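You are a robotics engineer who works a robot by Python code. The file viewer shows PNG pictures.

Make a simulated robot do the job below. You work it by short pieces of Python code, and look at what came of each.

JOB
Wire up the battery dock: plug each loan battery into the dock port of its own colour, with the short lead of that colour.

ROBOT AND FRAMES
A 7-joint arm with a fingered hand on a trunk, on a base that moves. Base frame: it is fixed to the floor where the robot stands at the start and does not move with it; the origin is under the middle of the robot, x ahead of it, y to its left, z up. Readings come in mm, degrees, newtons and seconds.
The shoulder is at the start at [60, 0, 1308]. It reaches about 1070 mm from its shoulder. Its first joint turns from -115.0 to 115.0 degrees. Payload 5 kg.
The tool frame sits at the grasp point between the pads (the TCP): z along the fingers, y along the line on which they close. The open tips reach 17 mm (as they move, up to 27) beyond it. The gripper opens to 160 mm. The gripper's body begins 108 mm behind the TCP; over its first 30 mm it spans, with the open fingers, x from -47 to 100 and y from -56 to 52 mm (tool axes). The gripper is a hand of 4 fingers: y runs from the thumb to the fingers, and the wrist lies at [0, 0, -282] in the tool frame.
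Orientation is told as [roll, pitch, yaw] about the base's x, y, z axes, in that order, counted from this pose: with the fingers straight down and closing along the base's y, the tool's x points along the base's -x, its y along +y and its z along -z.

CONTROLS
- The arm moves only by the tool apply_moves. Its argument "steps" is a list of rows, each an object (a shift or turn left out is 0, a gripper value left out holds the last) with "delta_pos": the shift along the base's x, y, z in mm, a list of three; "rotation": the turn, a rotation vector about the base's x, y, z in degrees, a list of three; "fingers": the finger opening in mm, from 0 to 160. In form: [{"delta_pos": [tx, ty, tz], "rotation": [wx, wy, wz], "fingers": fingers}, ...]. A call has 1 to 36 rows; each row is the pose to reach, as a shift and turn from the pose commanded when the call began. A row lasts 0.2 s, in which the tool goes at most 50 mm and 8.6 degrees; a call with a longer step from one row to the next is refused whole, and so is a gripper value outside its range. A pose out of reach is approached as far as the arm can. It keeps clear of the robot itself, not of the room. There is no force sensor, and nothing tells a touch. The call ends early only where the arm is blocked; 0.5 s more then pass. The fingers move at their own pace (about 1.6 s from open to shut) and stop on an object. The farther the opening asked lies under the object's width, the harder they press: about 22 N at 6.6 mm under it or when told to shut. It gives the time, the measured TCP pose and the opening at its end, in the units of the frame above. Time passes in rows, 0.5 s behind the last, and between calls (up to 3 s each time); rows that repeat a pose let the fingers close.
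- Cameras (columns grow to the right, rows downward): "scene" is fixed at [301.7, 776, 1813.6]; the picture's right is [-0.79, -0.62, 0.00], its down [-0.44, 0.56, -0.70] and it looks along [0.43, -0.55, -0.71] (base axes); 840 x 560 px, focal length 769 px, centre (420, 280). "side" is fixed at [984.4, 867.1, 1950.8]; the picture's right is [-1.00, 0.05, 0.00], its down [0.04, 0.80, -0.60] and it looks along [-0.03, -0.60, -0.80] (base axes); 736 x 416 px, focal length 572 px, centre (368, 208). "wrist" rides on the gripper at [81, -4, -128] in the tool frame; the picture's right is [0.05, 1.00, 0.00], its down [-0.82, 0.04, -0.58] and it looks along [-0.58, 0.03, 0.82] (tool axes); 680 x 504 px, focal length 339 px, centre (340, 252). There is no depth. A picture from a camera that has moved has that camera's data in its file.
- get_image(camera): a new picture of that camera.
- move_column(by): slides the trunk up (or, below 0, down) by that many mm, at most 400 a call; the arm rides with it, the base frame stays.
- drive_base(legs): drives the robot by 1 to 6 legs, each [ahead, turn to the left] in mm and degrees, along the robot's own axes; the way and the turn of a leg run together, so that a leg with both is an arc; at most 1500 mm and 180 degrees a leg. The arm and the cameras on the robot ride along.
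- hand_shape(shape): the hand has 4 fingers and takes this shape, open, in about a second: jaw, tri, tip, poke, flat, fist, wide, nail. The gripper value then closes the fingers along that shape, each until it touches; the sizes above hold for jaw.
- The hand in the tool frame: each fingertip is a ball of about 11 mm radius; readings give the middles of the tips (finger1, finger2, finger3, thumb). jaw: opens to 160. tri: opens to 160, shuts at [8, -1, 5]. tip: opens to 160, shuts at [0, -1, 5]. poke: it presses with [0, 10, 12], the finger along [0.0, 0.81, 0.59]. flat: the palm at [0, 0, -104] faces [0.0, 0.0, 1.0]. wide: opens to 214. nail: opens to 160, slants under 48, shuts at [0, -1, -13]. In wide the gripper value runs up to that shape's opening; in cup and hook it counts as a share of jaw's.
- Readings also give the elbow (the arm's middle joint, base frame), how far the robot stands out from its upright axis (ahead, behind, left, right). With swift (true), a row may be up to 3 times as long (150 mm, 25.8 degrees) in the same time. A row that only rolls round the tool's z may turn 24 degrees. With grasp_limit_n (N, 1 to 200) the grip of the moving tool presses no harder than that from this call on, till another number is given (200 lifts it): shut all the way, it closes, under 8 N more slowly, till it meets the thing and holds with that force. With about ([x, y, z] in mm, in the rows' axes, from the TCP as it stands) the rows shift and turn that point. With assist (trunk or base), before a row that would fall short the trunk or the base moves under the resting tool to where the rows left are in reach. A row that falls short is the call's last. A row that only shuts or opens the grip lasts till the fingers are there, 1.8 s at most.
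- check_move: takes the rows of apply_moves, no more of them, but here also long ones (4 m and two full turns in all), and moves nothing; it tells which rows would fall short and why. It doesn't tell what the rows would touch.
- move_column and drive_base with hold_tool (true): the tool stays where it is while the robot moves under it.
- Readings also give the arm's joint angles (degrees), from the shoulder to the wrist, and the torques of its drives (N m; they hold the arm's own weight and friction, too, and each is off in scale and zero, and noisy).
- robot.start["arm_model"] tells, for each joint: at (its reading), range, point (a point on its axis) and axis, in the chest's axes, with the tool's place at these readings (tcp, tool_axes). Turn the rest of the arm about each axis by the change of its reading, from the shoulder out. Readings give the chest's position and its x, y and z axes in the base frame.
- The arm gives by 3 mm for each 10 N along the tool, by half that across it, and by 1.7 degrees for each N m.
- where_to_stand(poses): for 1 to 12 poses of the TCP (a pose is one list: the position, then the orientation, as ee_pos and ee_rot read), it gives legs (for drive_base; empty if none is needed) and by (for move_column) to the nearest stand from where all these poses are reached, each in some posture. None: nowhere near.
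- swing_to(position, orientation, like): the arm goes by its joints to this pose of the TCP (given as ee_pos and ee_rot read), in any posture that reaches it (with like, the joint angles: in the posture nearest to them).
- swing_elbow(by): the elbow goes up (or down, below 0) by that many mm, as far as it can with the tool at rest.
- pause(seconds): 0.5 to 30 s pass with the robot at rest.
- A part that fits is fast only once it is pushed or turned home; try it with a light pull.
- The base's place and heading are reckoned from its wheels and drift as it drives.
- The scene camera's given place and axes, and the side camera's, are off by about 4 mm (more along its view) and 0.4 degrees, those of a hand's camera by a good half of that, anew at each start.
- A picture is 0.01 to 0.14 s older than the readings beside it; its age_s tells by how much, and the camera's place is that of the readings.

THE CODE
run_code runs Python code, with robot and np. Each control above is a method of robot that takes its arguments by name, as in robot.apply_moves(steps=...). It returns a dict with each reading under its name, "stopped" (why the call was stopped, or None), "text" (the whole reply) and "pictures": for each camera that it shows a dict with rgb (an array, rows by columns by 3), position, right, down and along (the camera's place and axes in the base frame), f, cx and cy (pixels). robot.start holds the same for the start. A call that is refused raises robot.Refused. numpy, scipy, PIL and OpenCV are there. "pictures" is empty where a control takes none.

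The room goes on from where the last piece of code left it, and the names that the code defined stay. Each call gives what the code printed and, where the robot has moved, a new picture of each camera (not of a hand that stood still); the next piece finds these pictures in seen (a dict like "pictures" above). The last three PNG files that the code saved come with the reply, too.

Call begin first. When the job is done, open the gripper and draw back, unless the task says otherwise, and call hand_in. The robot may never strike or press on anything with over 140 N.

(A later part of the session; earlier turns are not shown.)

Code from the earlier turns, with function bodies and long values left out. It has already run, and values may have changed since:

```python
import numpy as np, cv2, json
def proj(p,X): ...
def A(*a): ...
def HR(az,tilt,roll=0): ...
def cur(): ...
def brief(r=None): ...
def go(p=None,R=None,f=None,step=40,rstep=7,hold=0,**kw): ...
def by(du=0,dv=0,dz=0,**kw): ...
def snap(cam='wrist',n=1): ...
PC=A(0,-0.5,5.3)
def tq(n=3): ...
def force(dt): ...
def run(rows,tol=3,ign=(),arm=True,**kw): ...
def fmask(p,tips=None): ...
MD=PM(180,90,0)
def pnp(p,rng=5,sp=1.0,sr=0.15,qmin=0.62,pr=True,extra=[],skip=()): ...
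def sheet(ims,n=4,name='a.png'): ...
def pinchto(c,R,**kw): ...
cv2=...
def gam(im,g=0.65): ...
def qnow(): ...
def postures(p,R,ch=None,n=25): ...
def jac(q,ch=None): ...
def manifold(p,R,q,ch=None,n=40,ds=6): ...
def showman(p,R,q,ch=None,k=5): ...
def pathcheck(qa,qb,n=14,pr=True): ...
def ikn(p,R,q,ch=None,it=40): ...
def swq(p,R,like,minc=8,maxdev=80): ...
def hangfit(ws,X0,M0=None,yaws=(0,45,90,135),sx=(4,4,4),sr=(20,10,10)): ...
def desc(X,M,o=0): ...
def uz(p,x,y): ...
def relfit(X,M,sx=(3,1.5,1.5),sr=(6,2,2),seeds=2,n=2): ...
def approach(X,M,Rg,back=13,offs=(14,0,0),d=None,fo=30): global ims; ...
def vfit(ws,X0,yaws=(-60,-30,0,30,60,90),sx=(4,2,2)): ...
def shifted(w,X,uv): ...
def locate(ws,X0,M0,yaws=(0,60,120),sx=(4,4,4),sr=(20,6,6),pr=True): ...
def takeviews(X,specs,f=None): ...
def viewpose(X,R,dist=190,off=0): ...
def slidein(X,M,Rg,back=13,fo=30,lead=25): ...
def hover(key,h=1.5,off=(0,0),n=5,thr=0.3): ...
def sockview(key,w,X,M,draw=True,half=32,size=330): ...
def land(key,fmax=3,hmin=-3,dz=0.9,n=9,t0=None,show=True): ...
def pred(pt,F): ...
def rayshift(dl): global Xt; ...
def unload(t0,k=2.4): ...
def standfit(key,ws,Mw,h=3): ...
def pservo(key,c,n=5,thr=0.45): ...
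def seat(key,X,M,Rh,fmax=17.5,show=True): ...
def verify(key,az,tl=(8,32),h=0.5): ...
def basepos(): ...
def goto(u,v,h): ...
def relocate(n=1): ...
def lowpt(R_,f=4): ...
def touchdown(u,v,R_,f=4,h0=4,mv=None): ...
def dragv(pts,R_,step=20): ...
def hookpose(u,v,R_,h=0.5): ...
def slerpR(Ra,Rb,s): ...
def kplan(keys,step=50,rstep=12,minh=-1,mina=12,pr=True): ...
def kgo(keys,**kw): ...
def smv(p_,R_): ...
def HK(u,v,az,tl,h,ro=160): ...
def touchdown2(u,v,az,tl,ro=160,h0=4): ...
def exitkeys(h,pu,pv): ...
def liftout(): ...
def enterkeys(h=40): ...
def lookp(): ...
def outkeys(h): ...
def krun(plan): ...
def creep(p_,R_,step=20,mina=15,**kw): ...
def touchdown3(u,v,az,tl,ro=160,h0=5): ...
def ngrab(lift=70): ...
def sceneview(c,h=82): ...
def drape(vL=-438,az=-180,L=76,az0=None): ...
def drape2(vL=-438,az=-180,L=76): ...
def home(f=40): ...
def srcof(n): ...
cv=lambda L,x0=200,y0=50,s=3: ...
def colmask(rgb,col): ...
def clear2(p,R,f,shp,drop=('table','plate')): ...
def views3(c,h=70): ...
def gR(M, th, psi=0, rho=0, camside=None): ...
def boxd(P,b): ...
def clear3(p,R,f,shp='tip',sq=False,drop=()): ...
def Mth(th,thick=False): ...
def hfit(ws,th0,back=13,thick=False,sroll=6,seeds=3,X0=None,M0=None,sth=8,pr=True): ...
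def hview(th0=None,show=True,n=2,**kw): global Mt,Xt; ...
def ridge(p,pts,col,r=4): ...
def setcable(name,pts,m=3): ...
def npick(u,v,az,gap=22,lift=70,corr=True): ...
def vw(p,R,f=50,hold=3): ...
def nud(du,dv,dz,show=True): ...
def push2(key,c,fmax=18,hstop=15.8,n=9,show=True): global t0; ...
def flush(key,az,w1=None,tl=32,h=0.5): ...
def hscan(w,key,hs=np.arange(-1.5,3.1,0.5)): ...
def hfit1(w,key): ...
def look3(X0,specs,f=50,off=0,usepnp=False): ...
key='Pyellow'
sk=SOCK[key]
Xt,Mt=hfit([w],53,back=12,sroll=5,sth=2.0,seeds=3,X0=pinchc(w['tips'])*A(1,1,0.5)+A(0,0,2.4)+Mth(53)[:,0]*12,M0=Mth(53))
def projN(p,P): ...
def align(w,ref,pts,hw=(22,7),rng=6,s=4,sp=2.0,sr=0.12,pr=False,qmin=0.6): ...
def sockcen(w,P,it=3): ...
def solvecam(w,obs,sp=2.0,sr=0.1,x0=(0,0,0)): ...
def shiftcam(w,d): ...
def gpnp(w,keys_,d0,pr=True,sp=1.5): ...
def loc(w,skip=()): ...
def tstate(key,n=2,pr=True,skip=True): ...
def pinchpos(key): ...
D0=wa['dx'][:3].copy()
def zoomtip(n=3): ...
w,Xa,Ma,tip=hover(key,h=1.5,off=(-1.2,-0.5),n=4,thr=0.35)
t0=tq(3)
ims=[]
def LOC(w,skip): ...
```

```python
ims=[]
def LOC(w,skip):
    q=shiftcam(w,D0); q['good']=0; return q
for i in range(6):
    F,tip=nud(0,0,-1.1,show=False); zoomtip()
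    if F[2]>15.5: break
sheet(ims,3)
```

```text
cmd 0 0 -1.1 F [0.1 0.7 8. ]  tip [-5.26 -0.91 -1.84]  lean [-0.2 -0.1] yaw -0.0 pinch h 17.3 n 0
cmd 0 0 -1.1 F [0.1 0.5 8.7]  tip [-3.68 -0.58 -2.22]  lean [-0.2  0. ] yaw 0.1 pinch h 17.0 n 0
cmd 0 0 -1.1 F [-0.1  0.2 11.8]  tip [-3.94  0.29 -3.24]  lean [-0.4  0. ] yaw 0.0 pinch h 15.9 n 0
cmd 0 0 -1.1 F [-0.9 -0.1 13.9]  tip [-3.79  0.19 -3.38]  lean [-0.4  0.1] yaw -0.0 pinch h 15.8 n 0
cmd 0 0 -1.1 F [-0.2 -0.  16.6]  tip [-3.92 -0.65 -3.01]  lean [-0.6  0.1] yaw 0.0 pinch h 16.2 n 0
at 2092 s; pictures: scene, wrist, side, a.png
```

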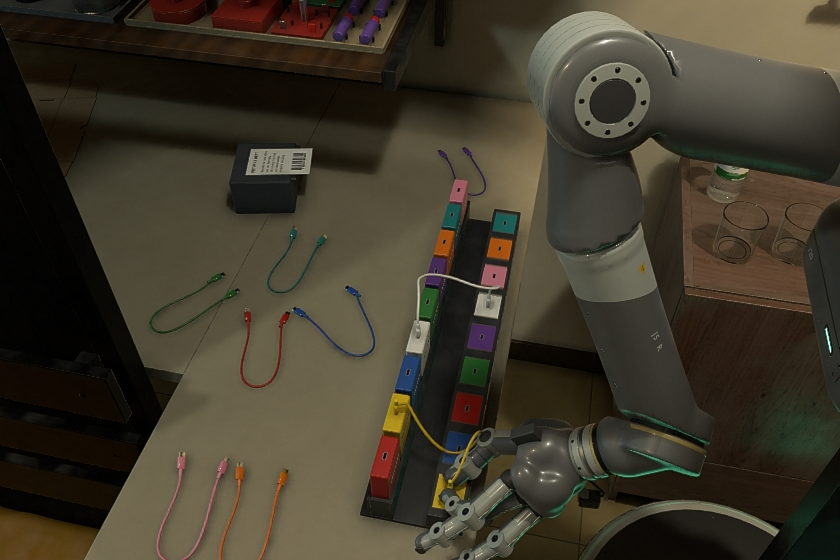

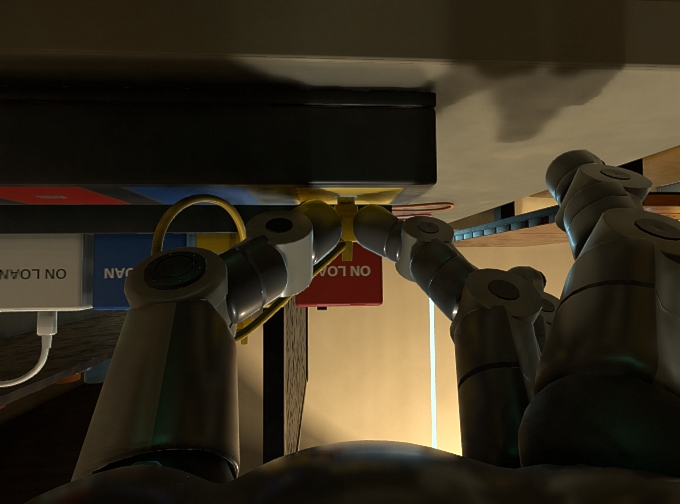

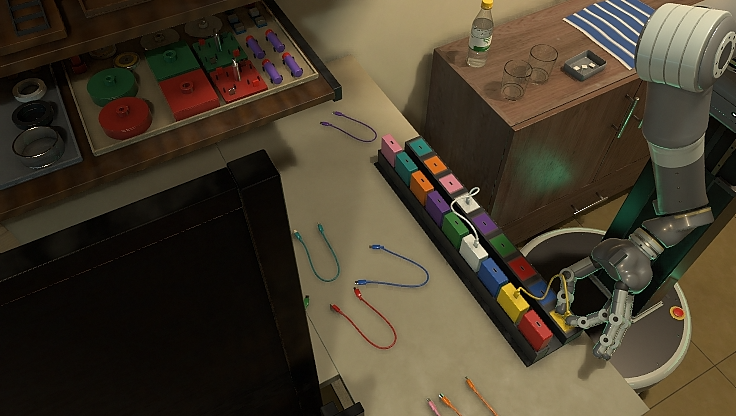

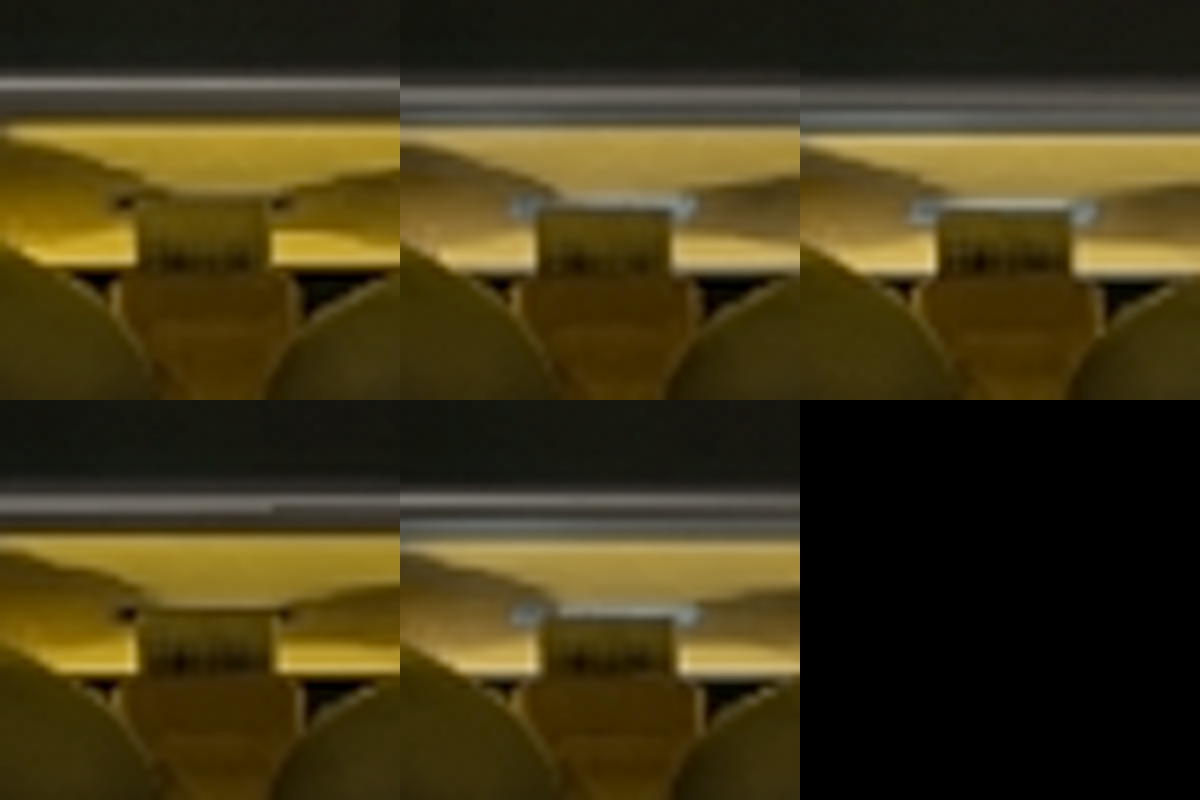

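```python
ims=[]
unload(t0); zoomtip()
go(f=0,hold=2,tol=-10,grasp_limit_n=4); go(f=22,hold=4,tol=-10); zoomtip()
by(0,0,6,tol=-10,hold=1)
p_,R_=cur(); c=p_+R_@PC
pinchto(c+A(-1,0,0),HR(3,35),rstep=4,tol=-3,hold=2); brief()
LOC=None
w=pnp(snap('wrist',3),skip=(key,))
X,M=standfit(key,[w],MD,h=3.5)
ims.append(sockview(key,w,X,M,size=400))
sheet(ims,3)
```

```text
unloaded F [ 0.2  2.8 -1.3]
t 2100.6 at [683.1  79.  944.4] err [-0.2 -1.3 -0.8] rerr [-0.  0. -0.] gap 22.2 q [ -7  58  18 132  43 -56 -92] elb [ 569.  -23. 1557.] 
pnp [-0.74  0.81 -1.34  0.    0.08  0.03] n 2 good 2 med 0.02
stand 0.64 X [ 0.6 -0.8  5.1] lean [ 4.3 -6.2] yaw 0.5
at 2101 s; pictures: scene, wrist, side, a.png
```

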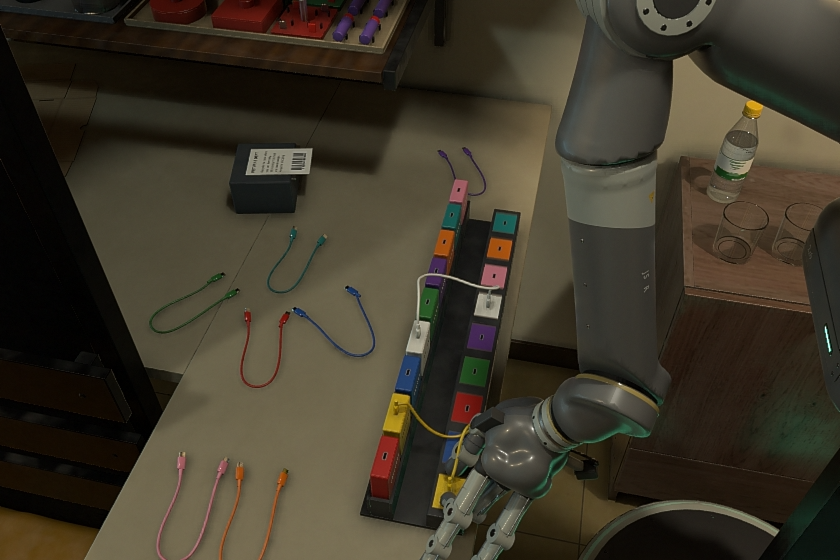

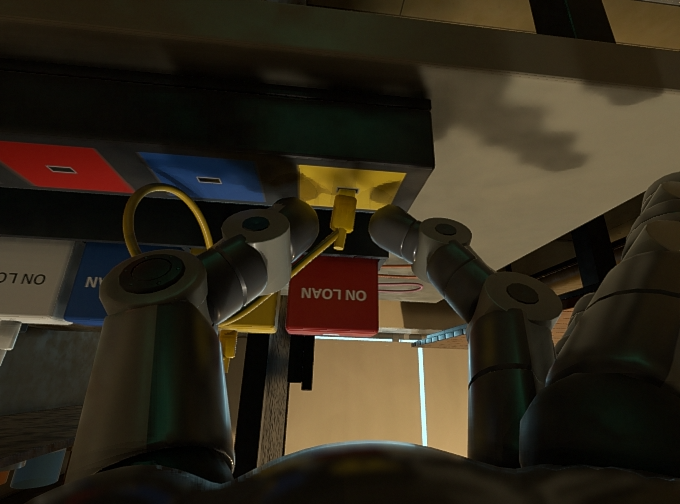

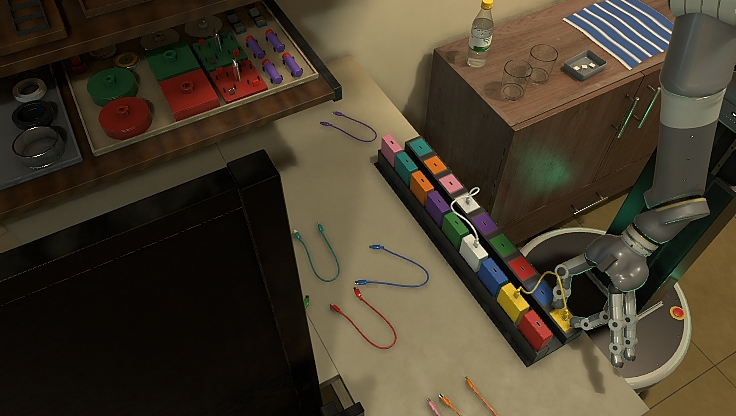

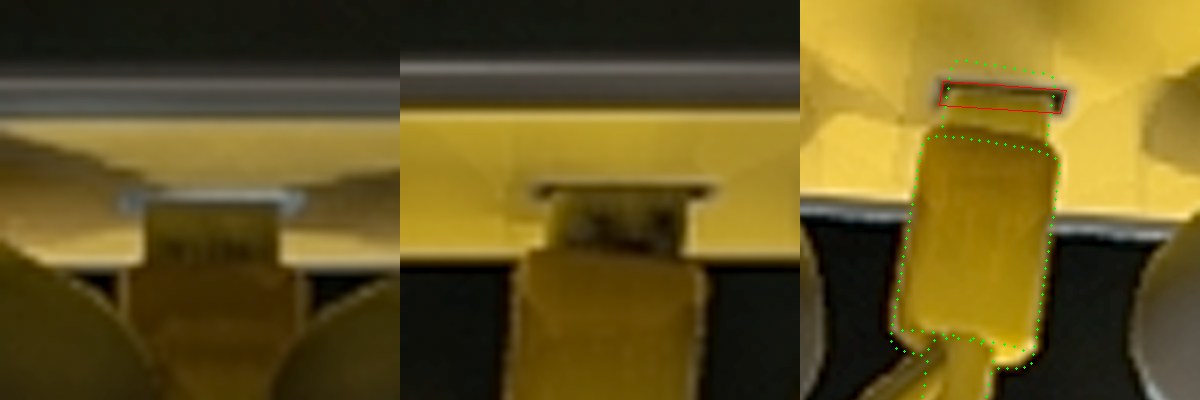

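```python
ims=[]
go(f=34,hold=2,tol=-5)
by(-25,6,14,step=10,tol=-3); 
go(A(640,90,1010),HR(3,25),step=20,hold=2); brief()
sc,sd,w=views3(A(710,40,960),h=70)
sheet(ims,3)
```

```text
t 2104.2 at [ 638.4   89.1 1009.5] err [-1.6 -0.9 -0.5] rerr [-0.4 -0.1  0.1] gap 32.1 q [  -9   42   20  138   54  -36 -108] elb [ 508.  -22. 1642.]
at 2104 s; pictures: scene, wrist, side, a.png
```

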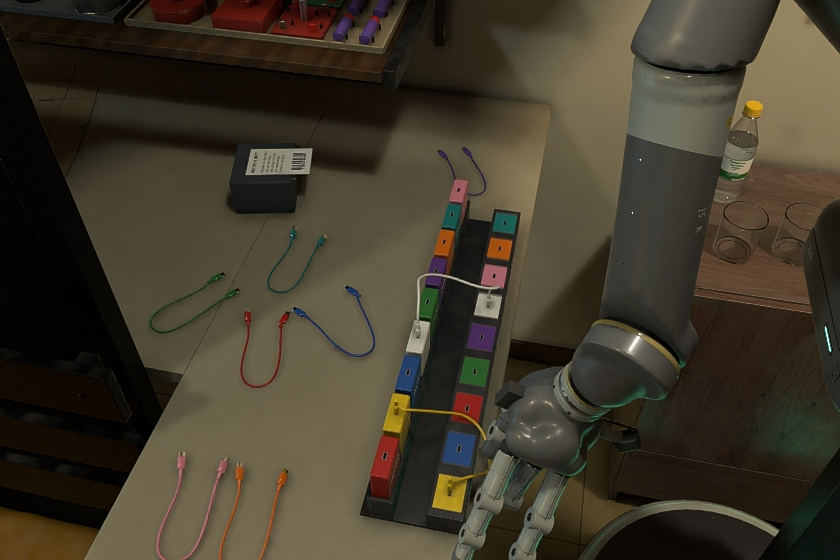

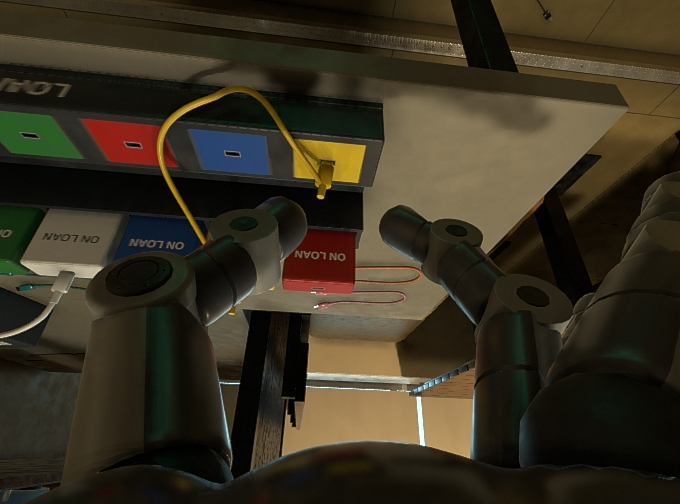

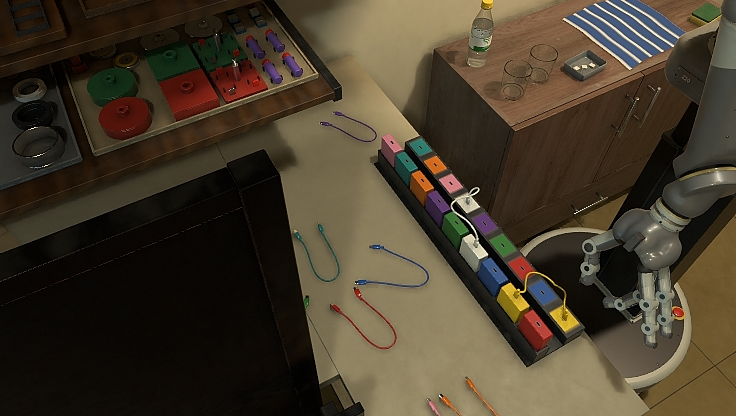

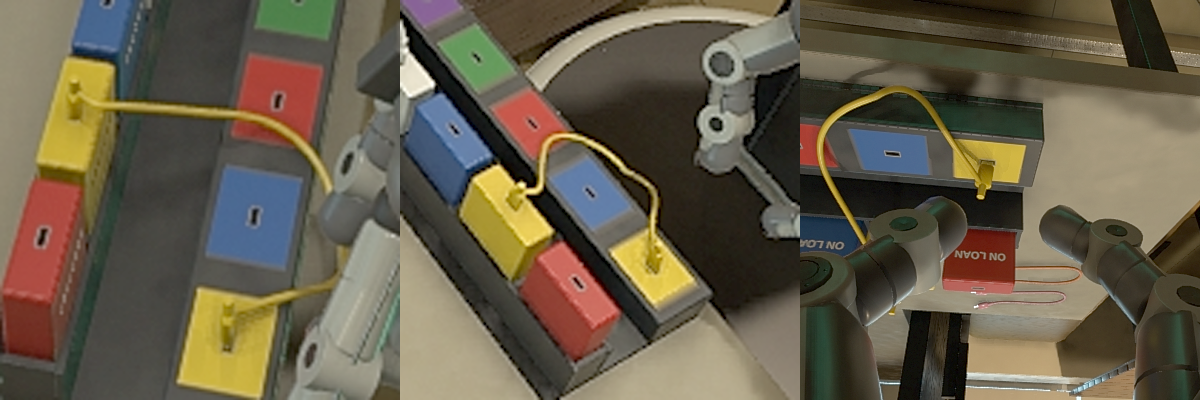

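```python
ims=[]
w1=pnp(w,skip=(key,))
pinchto(sk+A(-10,0,52),HR(15,20),f=28,hold=3,tol=0); brief()
w2=pnp(snap('wrist',3),skip=(key,))
X,M=standfit(key,[w1,w2],MD,h=4)
ims+=[sockview(key,w1,X,M,size=330),sockview(key,w2,X,M,size=330)]
sheet(ims,4)
```

```text
pnp [-0.37  1.44 -0.3   0.17 -0.06  0.  ] n 4 good 4 med 0.12
t 2105.2 at [676.6  82.7 973.9] err [ 0.5 -0.6 -0.5] rerr [0.2 0.1 0. ] gap 28.9 q [  -5   47   16  129   43  -22 -123] elb [ 533.  -40. 1617.] 
pnp [-0.29  0.75 -1.15  0.12 -0.15 -0.08] n 4 good 4 med 0.14
stand 0.60 X [ 0.3 -0.5  5.2] lean [ 2.  -7.2] yaw -9.3
at 2105 s; pictures: scene, wrist, side, a.png
```

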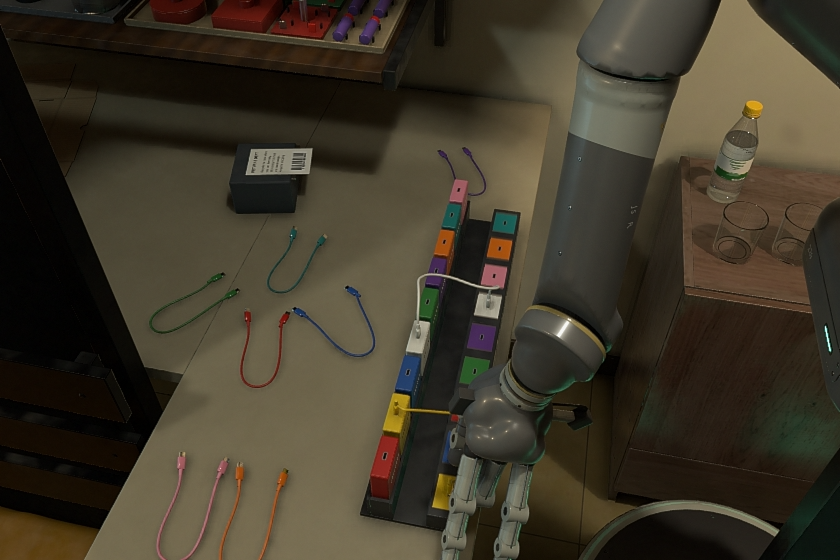

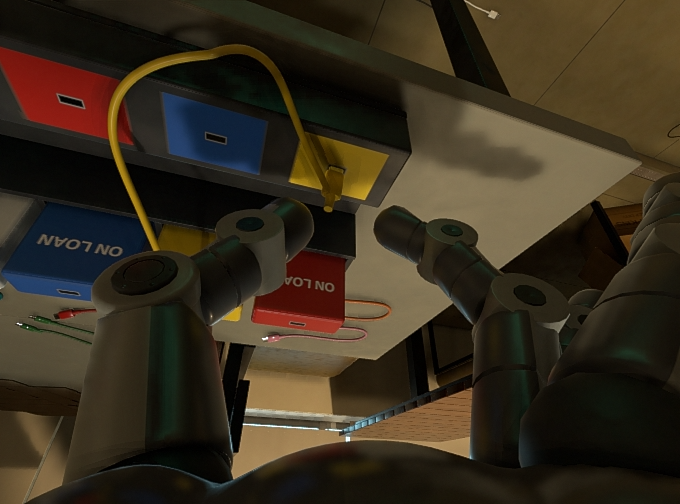

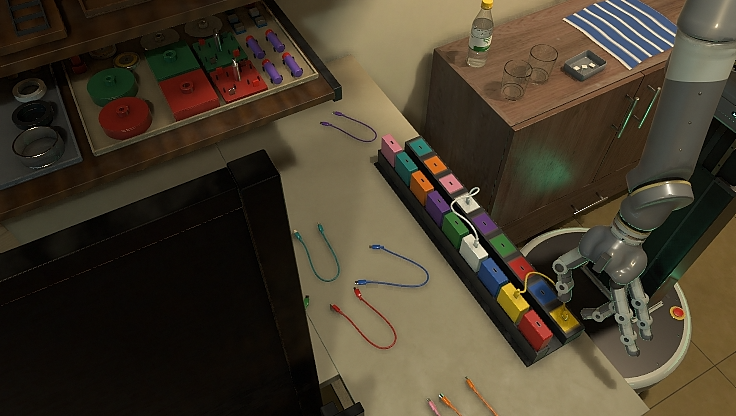

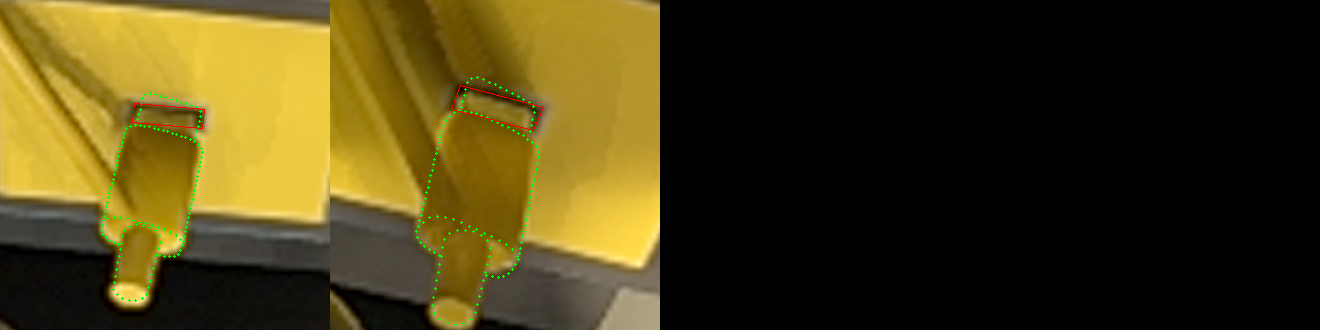

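```python
ims=[]
seat(key,X,M,HR(12,20))
w=pnp(snap('wrist',3),skip=(key,)); ims.append(sockview(key,w,sk,MD,False,half=45))
sheet(ims,4)
```

```text
pinch [ 0.9  -0.71 25.56]
shut [ 1.8 -2.  29.7] 0.6
 F [ 1.7 -4.1 15.3] pinch [ 2.2 -2.6 29.6] 0.0
 F [ 2.3 -4.9 18.2] pinch [ 1.7 -2.2 29.4] 0.0
unloaded F [-0.2 -0.5  2.6]
pnp [-0.12  0.98 -0.9   0.06 -0.25  0.  ] n 4 good 4 med 0.12
at 2126 s; pictures: scene, wrist, side, a.png
```

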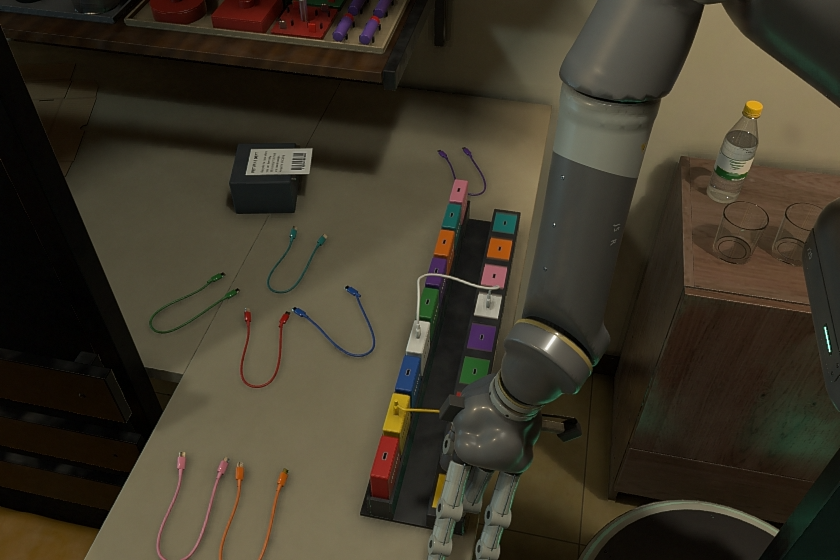

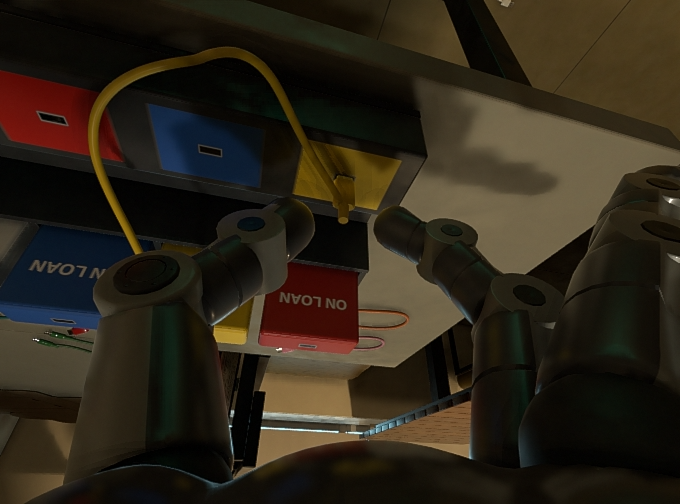

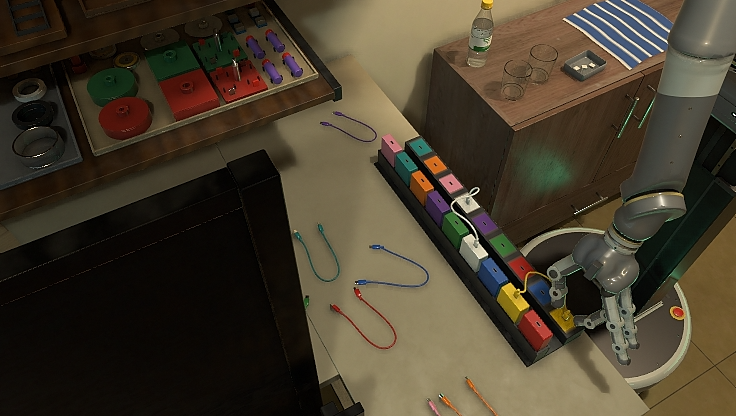

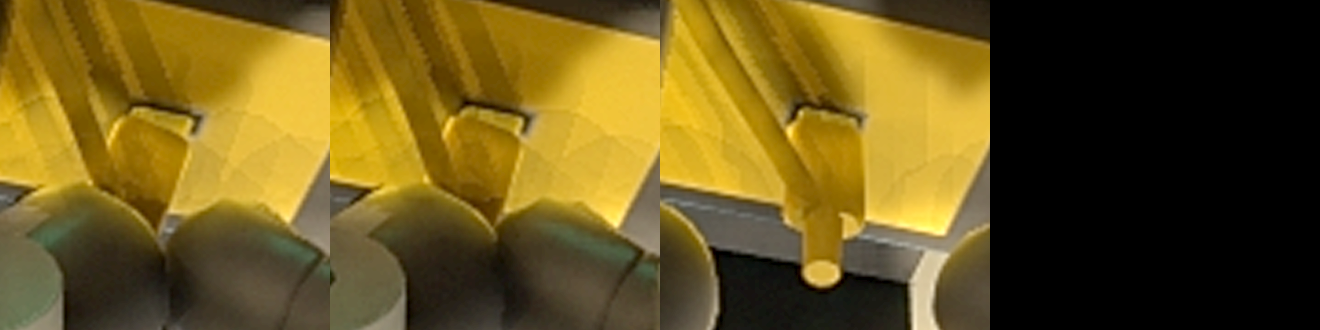

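```python
ims=[]
w1=w
pinchto(sk+A(-8,-5,55),HR(35,25),f=34,tol=0)
pinchto(sk+A(-8,-22,52),HR(70,30),hold=3,tol=0); brief()
w2=pnp(snap('wrist',3),skip=(key,))
X,M=standfit(key,[w1,w2],MD,h=4)
ims+=[sockview(key,w1,X,M,size=400,half=28),sockview(key,w2,X,M,size=400,half=28),sockview(key,w2,X,M,False,size=400,half=28)]
sheet(ims,3)
```

```text
t 2129.3 at [678.9  59.7 973.9] err [ 0.4  0.8 -0.1] rerr [-0.2 -0.1 -0.3] gap 34.1 q [  33   58   35  124  -22   -1 -150] elb [ 529. -248. 1559.] 
pnp [ 0.11 -0.89 -0.48 -0.05  0.   -0.02] n 1 good 1 med 0.01
stand 0.60 X [-0.6 -0.1  5.1] lean [-2.5 -1.3] yaw 2.7
at 2129 s; pictures: scene, wrist, side, a.png
```

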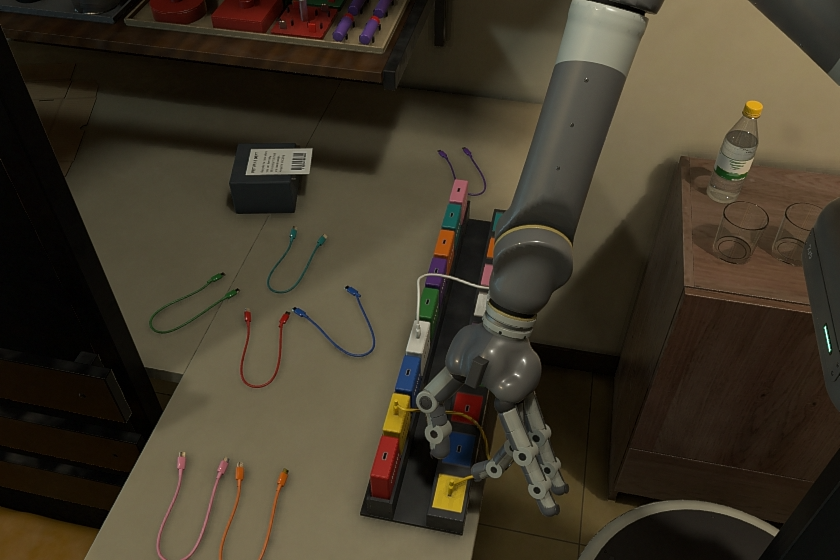

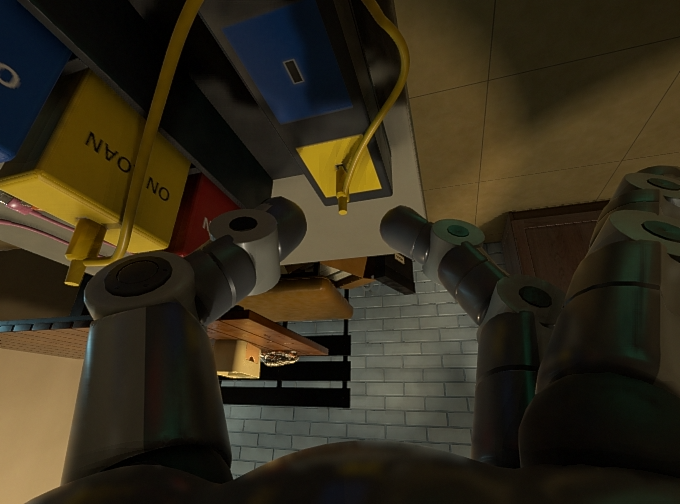

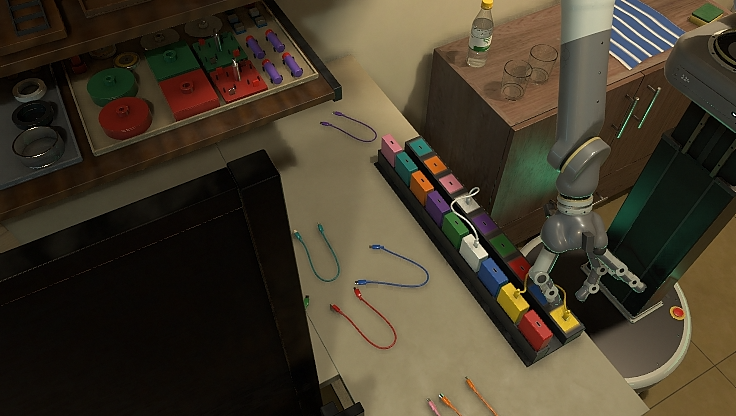

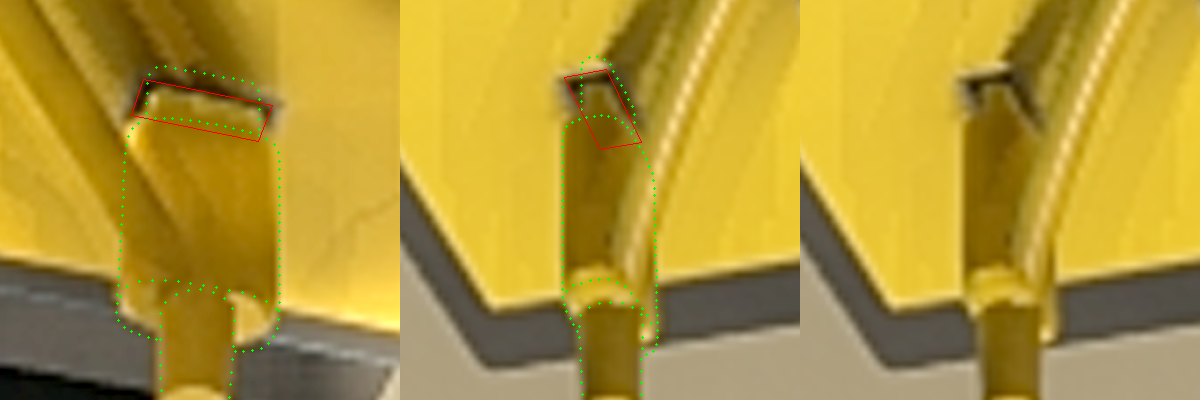

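```python
ims=[]
p_=sk+A(0,-6,60)-HR(88,15)@PC
q_,e_=ikn(p_,HR(88,15),qnow()); print(np.round(q_),e_)
pinchto(sk+A(0,-6,60),HR(88,15),f=20,hold=2,tol=0,rstep=4); brief()
w2=pnp(snap('wrist',3),skip=(key,))
X,M=standfit(key,[w1,w2],MD,h=4)
ims+=[sockview(key,w2,X,M,size=400,half=28)]
print(clear3(sk+A(0,0,17)-HR(88,15)@PC,HR(88,15),18))
sheet(ims,3)
```

```text
[  14.   51.   28.  116.  -29.   19. -156.] 7.1564548501386825e-06
t 2131.1 at [688.1  75.7 982.6] err [ 0.7 -0.3  0.1] rerr [ 0.2 -0.2 -0.1] gap 19.4 q [  15   52   29  116  -30   19 -155] elb [ 547. -146. 1594.] 
pnp [ 0.82 -0.52 -0.24 -0.04 -0.04 -0.02] n 2 good 2 med 0.00
stand 0.58 X [-0.5 -0.1  4.3] lean [-2.7 -1.8] yaw -7.0
(-0.5, 'f2nail', 'bar')
at 2131 s; pictures: scene, wrist, side, a.png
```

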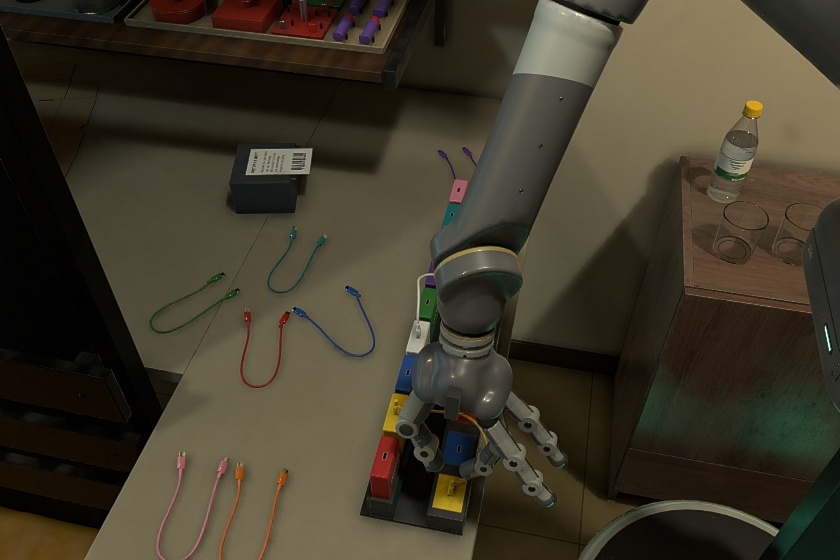

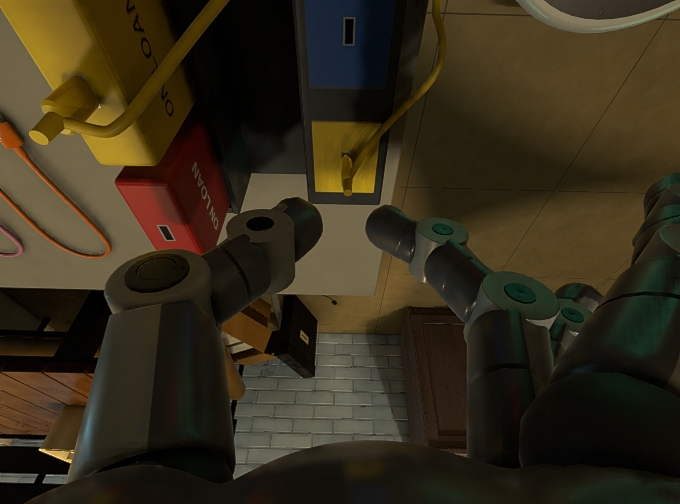

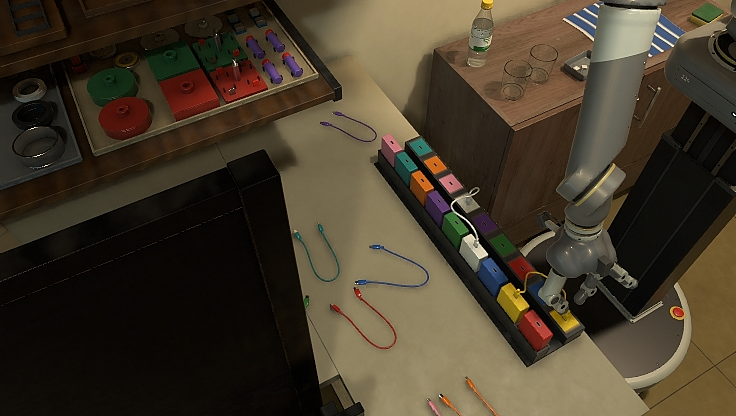

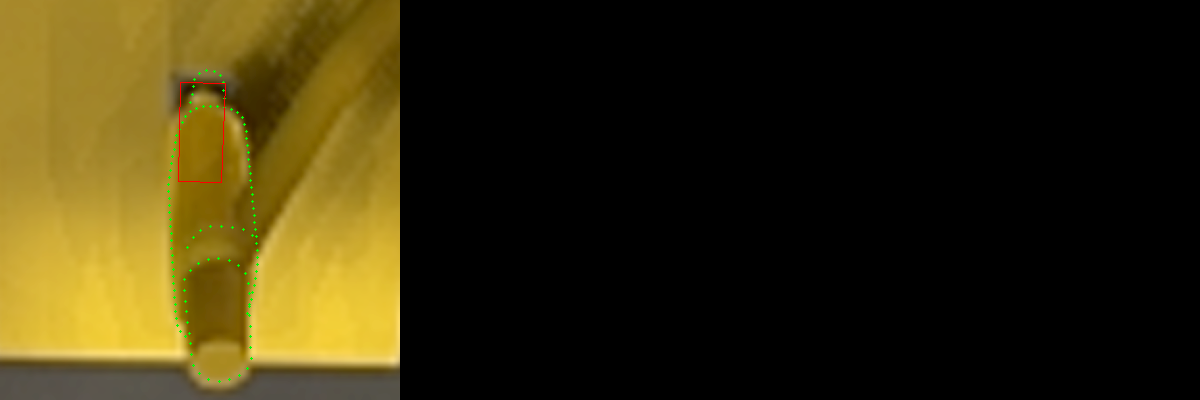

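```python
ims=[]
pinchto(sk+A(-0.8,0,22),HR(88,15),f=14,hold=2,tol=-10,step=10)
push2(key,A(-0.4,0,19.6),hstop=15.2,fmax=20)
sheet(ims,4)
```

```text
pinch [-0.51 -0.34 20.02]
shut [-0.3 -0.2 19.5] 0.2
 F [-0.7 -0.3  3.3] pinch [-0.3  0.1 19.1] 0.2
 F [-0.8  0.1  6.9] pinch [-0.3  0.3 18.7] 0.2
 F [-0.9  0.1  9.5] pinch [-0.3  0.5 18.3] 0.2
 F [-0.1 -0.2 13. ] pinch [-0.4  0.7 17.8] 0.2
 F [-1.1  0.9 15.5] pinch [-0.   0.4 17.5] 0.2
 F [-0.4  1.4 17.8] pinch [-0.1  0.3 17.4] 0.2
OFF by [0.82 1.23 8.98]
Traceback (most recent call last):
  File "code308", line 3, in <module>
    push2(key,A(-0.4,0,19.6),hstop=15.2,fmax=20)
    ~~~~~^^^^^^^^^^^^^^^^^^^^^^^^^^^^^^^^^^^^^^^
  File "code270", line 12, in push2
    by(lat[0],lat[1],-1.8 if i<2 else -1.3,tol=-10,hold=3); F=force(tq(3)-t0)
    ~~^^^^^^^^^^^^^^^^^^^^^^^^^^^^^^^^^^^^^^^^^^^^^^^^^^^^
RuntimeError: off
at 2152 s; pictures: scene, wrist, side
```

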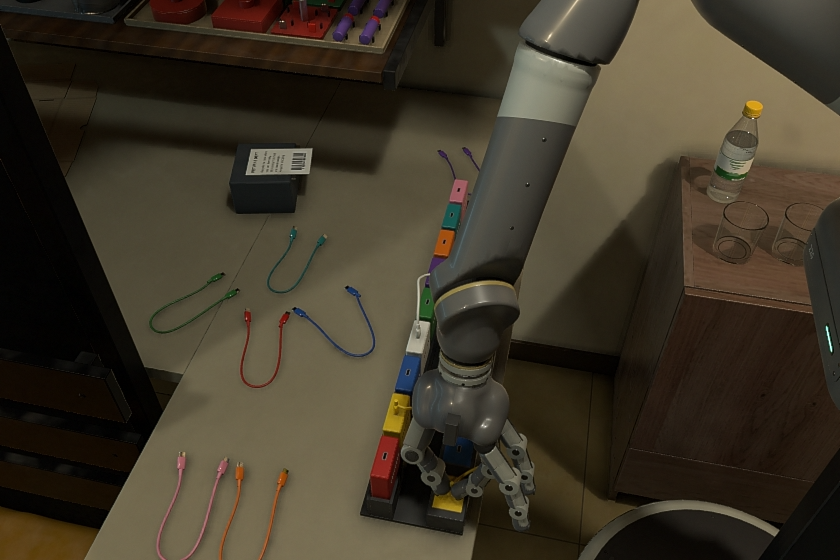

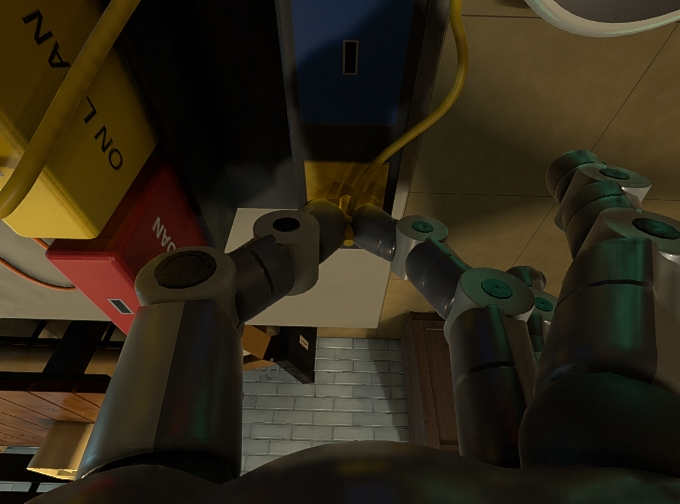

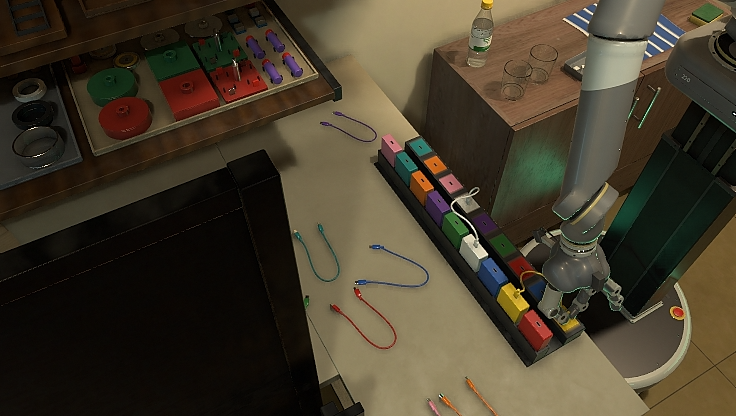

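```python
ims=[]
F=force(tq(3)-t0); print(F); brief()
w,pc=pinchpos(key); print(pc)
ims.append(gam(cv2.resize(np.asarray(w['rgb'])[140:260,290:410],(600,600),interpolation=cv2.INTER_CUBIC),0.6))
sc=snap('scene',3); c_=proj(sc,sk).astype(int)
ims.append(gam(cv2.resize(np.asarray(sc['rgb'])[c_[1]-45:c_[1]+30,c_[0]-30:c_[0]+45],(600,600),interpolation=cv2.INTER_CUBIC),0.7))
sheet(ims,2)
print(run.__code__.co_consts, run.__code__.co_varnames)
```

```text
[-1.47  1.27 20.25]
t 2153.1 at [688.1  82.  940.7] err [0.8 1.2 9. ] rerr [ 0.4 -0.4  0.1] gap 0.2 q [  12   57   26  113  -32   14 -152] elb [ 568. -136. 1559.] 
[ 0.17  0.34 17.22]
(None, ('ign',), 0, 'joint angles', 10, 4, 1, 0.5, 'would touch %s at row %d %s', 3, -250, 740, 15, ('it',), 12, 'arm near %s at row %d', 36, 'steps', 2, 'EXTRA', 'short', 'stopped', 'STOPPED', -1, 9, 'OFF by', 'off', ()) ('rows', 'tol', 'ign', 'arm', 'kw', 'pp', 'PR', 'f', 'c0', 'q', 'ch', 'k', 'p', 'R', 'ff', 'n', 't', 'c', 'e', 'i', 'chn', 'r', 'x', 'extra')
at 2153 s; pictures: scene, wrist, side, a.png
```

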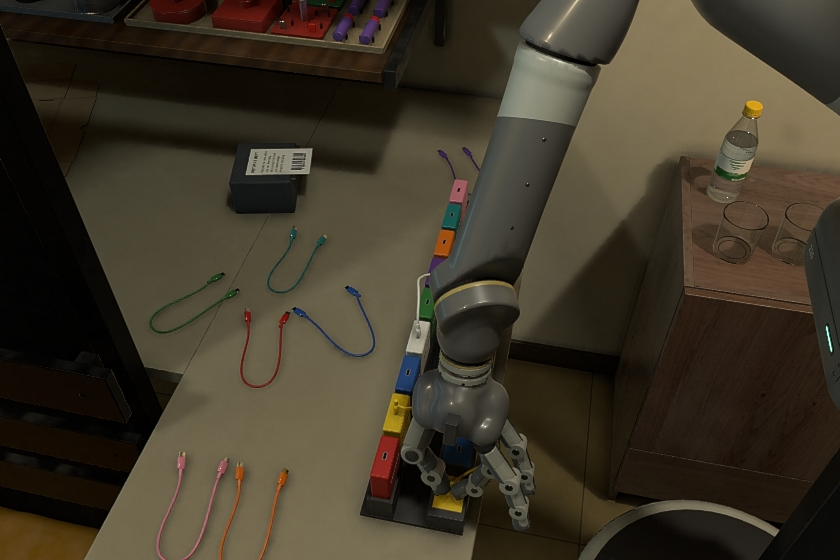

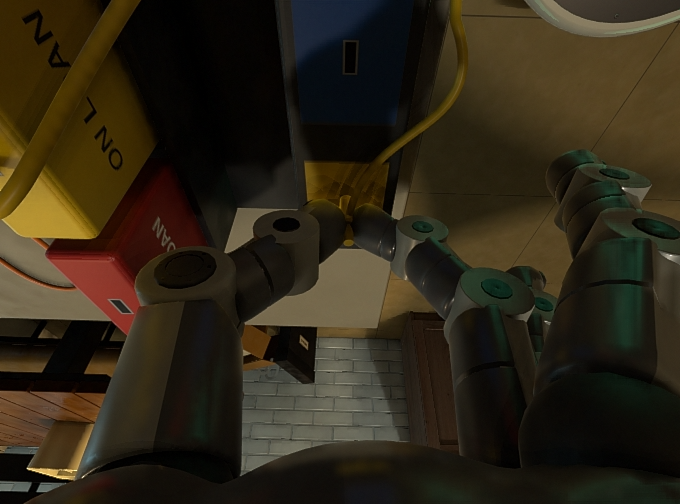

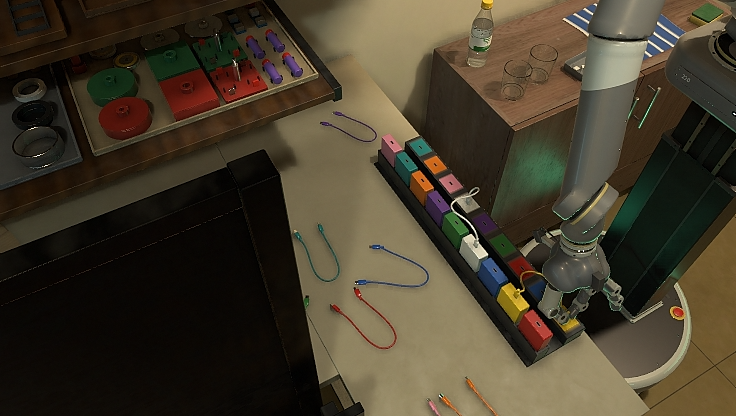

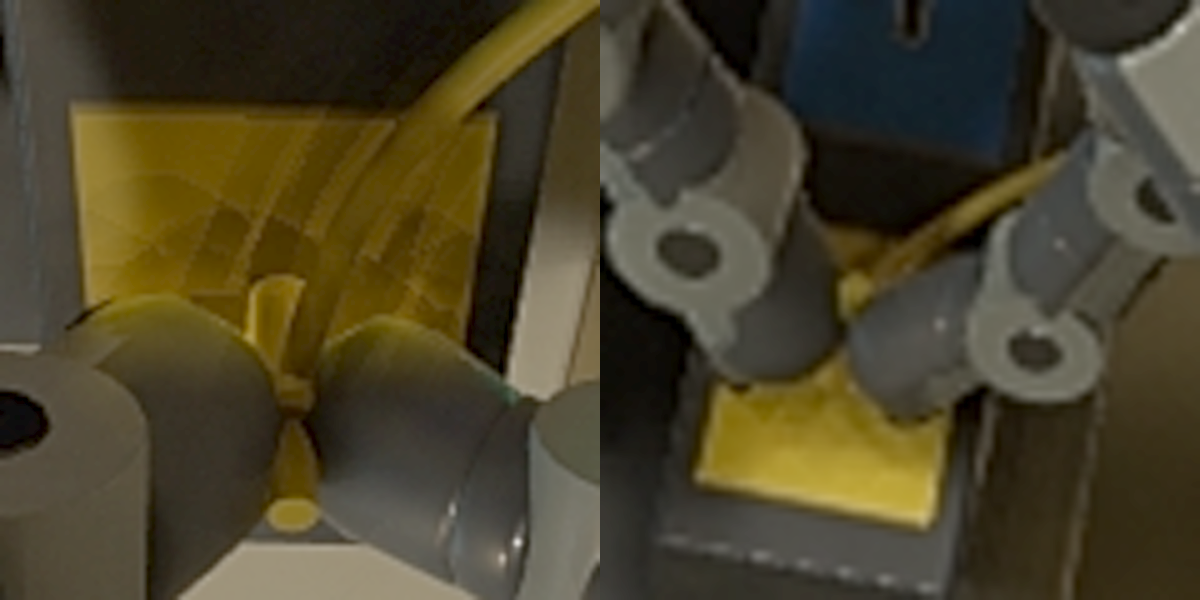

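```python
ims=[]
by(0,0,8,tol=-10,hold=1); unload(t0); go(f=18,hold=3,tol=-10)
w=pnp(snap('wrist',3),skip=(key,)); ims.append(sockview(key,w,sk,MD,False,half=30,size=400))
pinchto(sk+A(0,-4,60),HR(88,15),f=24,tol=-5)
pinchto(sk+A(-20,-8,52),HR(30,25),f=40,tol=0)
pinchto(sk+A(-28,3,34),HR(5,42),hold=3,tol=0); brief()
w2=pnp(snap('wrist',3),skip=(key,))
X,M=standfit(key,[w,w2],MD,h=0.5)
ims+=[sockview(key,w2,X,M,size=400,half=28),sockview(key,w2,X,M,False,size=400,half=28)]
sheet(ims,3)
```

```text
unloaded F [-0.2  1.2  0.4]
pnp [ 0.89 -0.41 -0.16 -0.02 -0.04 -0.01] n 1 good 1 med 0.01
t 2162.4 at [656.   85.8 955.3] err [-0.4 -0.7 -0.1] rerr [-0.2  0.2 -0.2] gap 40.5 q [ -8  61  20 137  46 -75 -83] elb [ 576.  -15. 1536.] 
pnp [-0.42 -0.12 -1.02  0.06  0.07 -0.04] n 2 good 2 med 0.02
stand 0.57 X [-0.3  0.2  0.3] lean [ 0.1 -0.4] yaw -2.8
at 2162 s; pictures: scene, wrist, side, a.png
```

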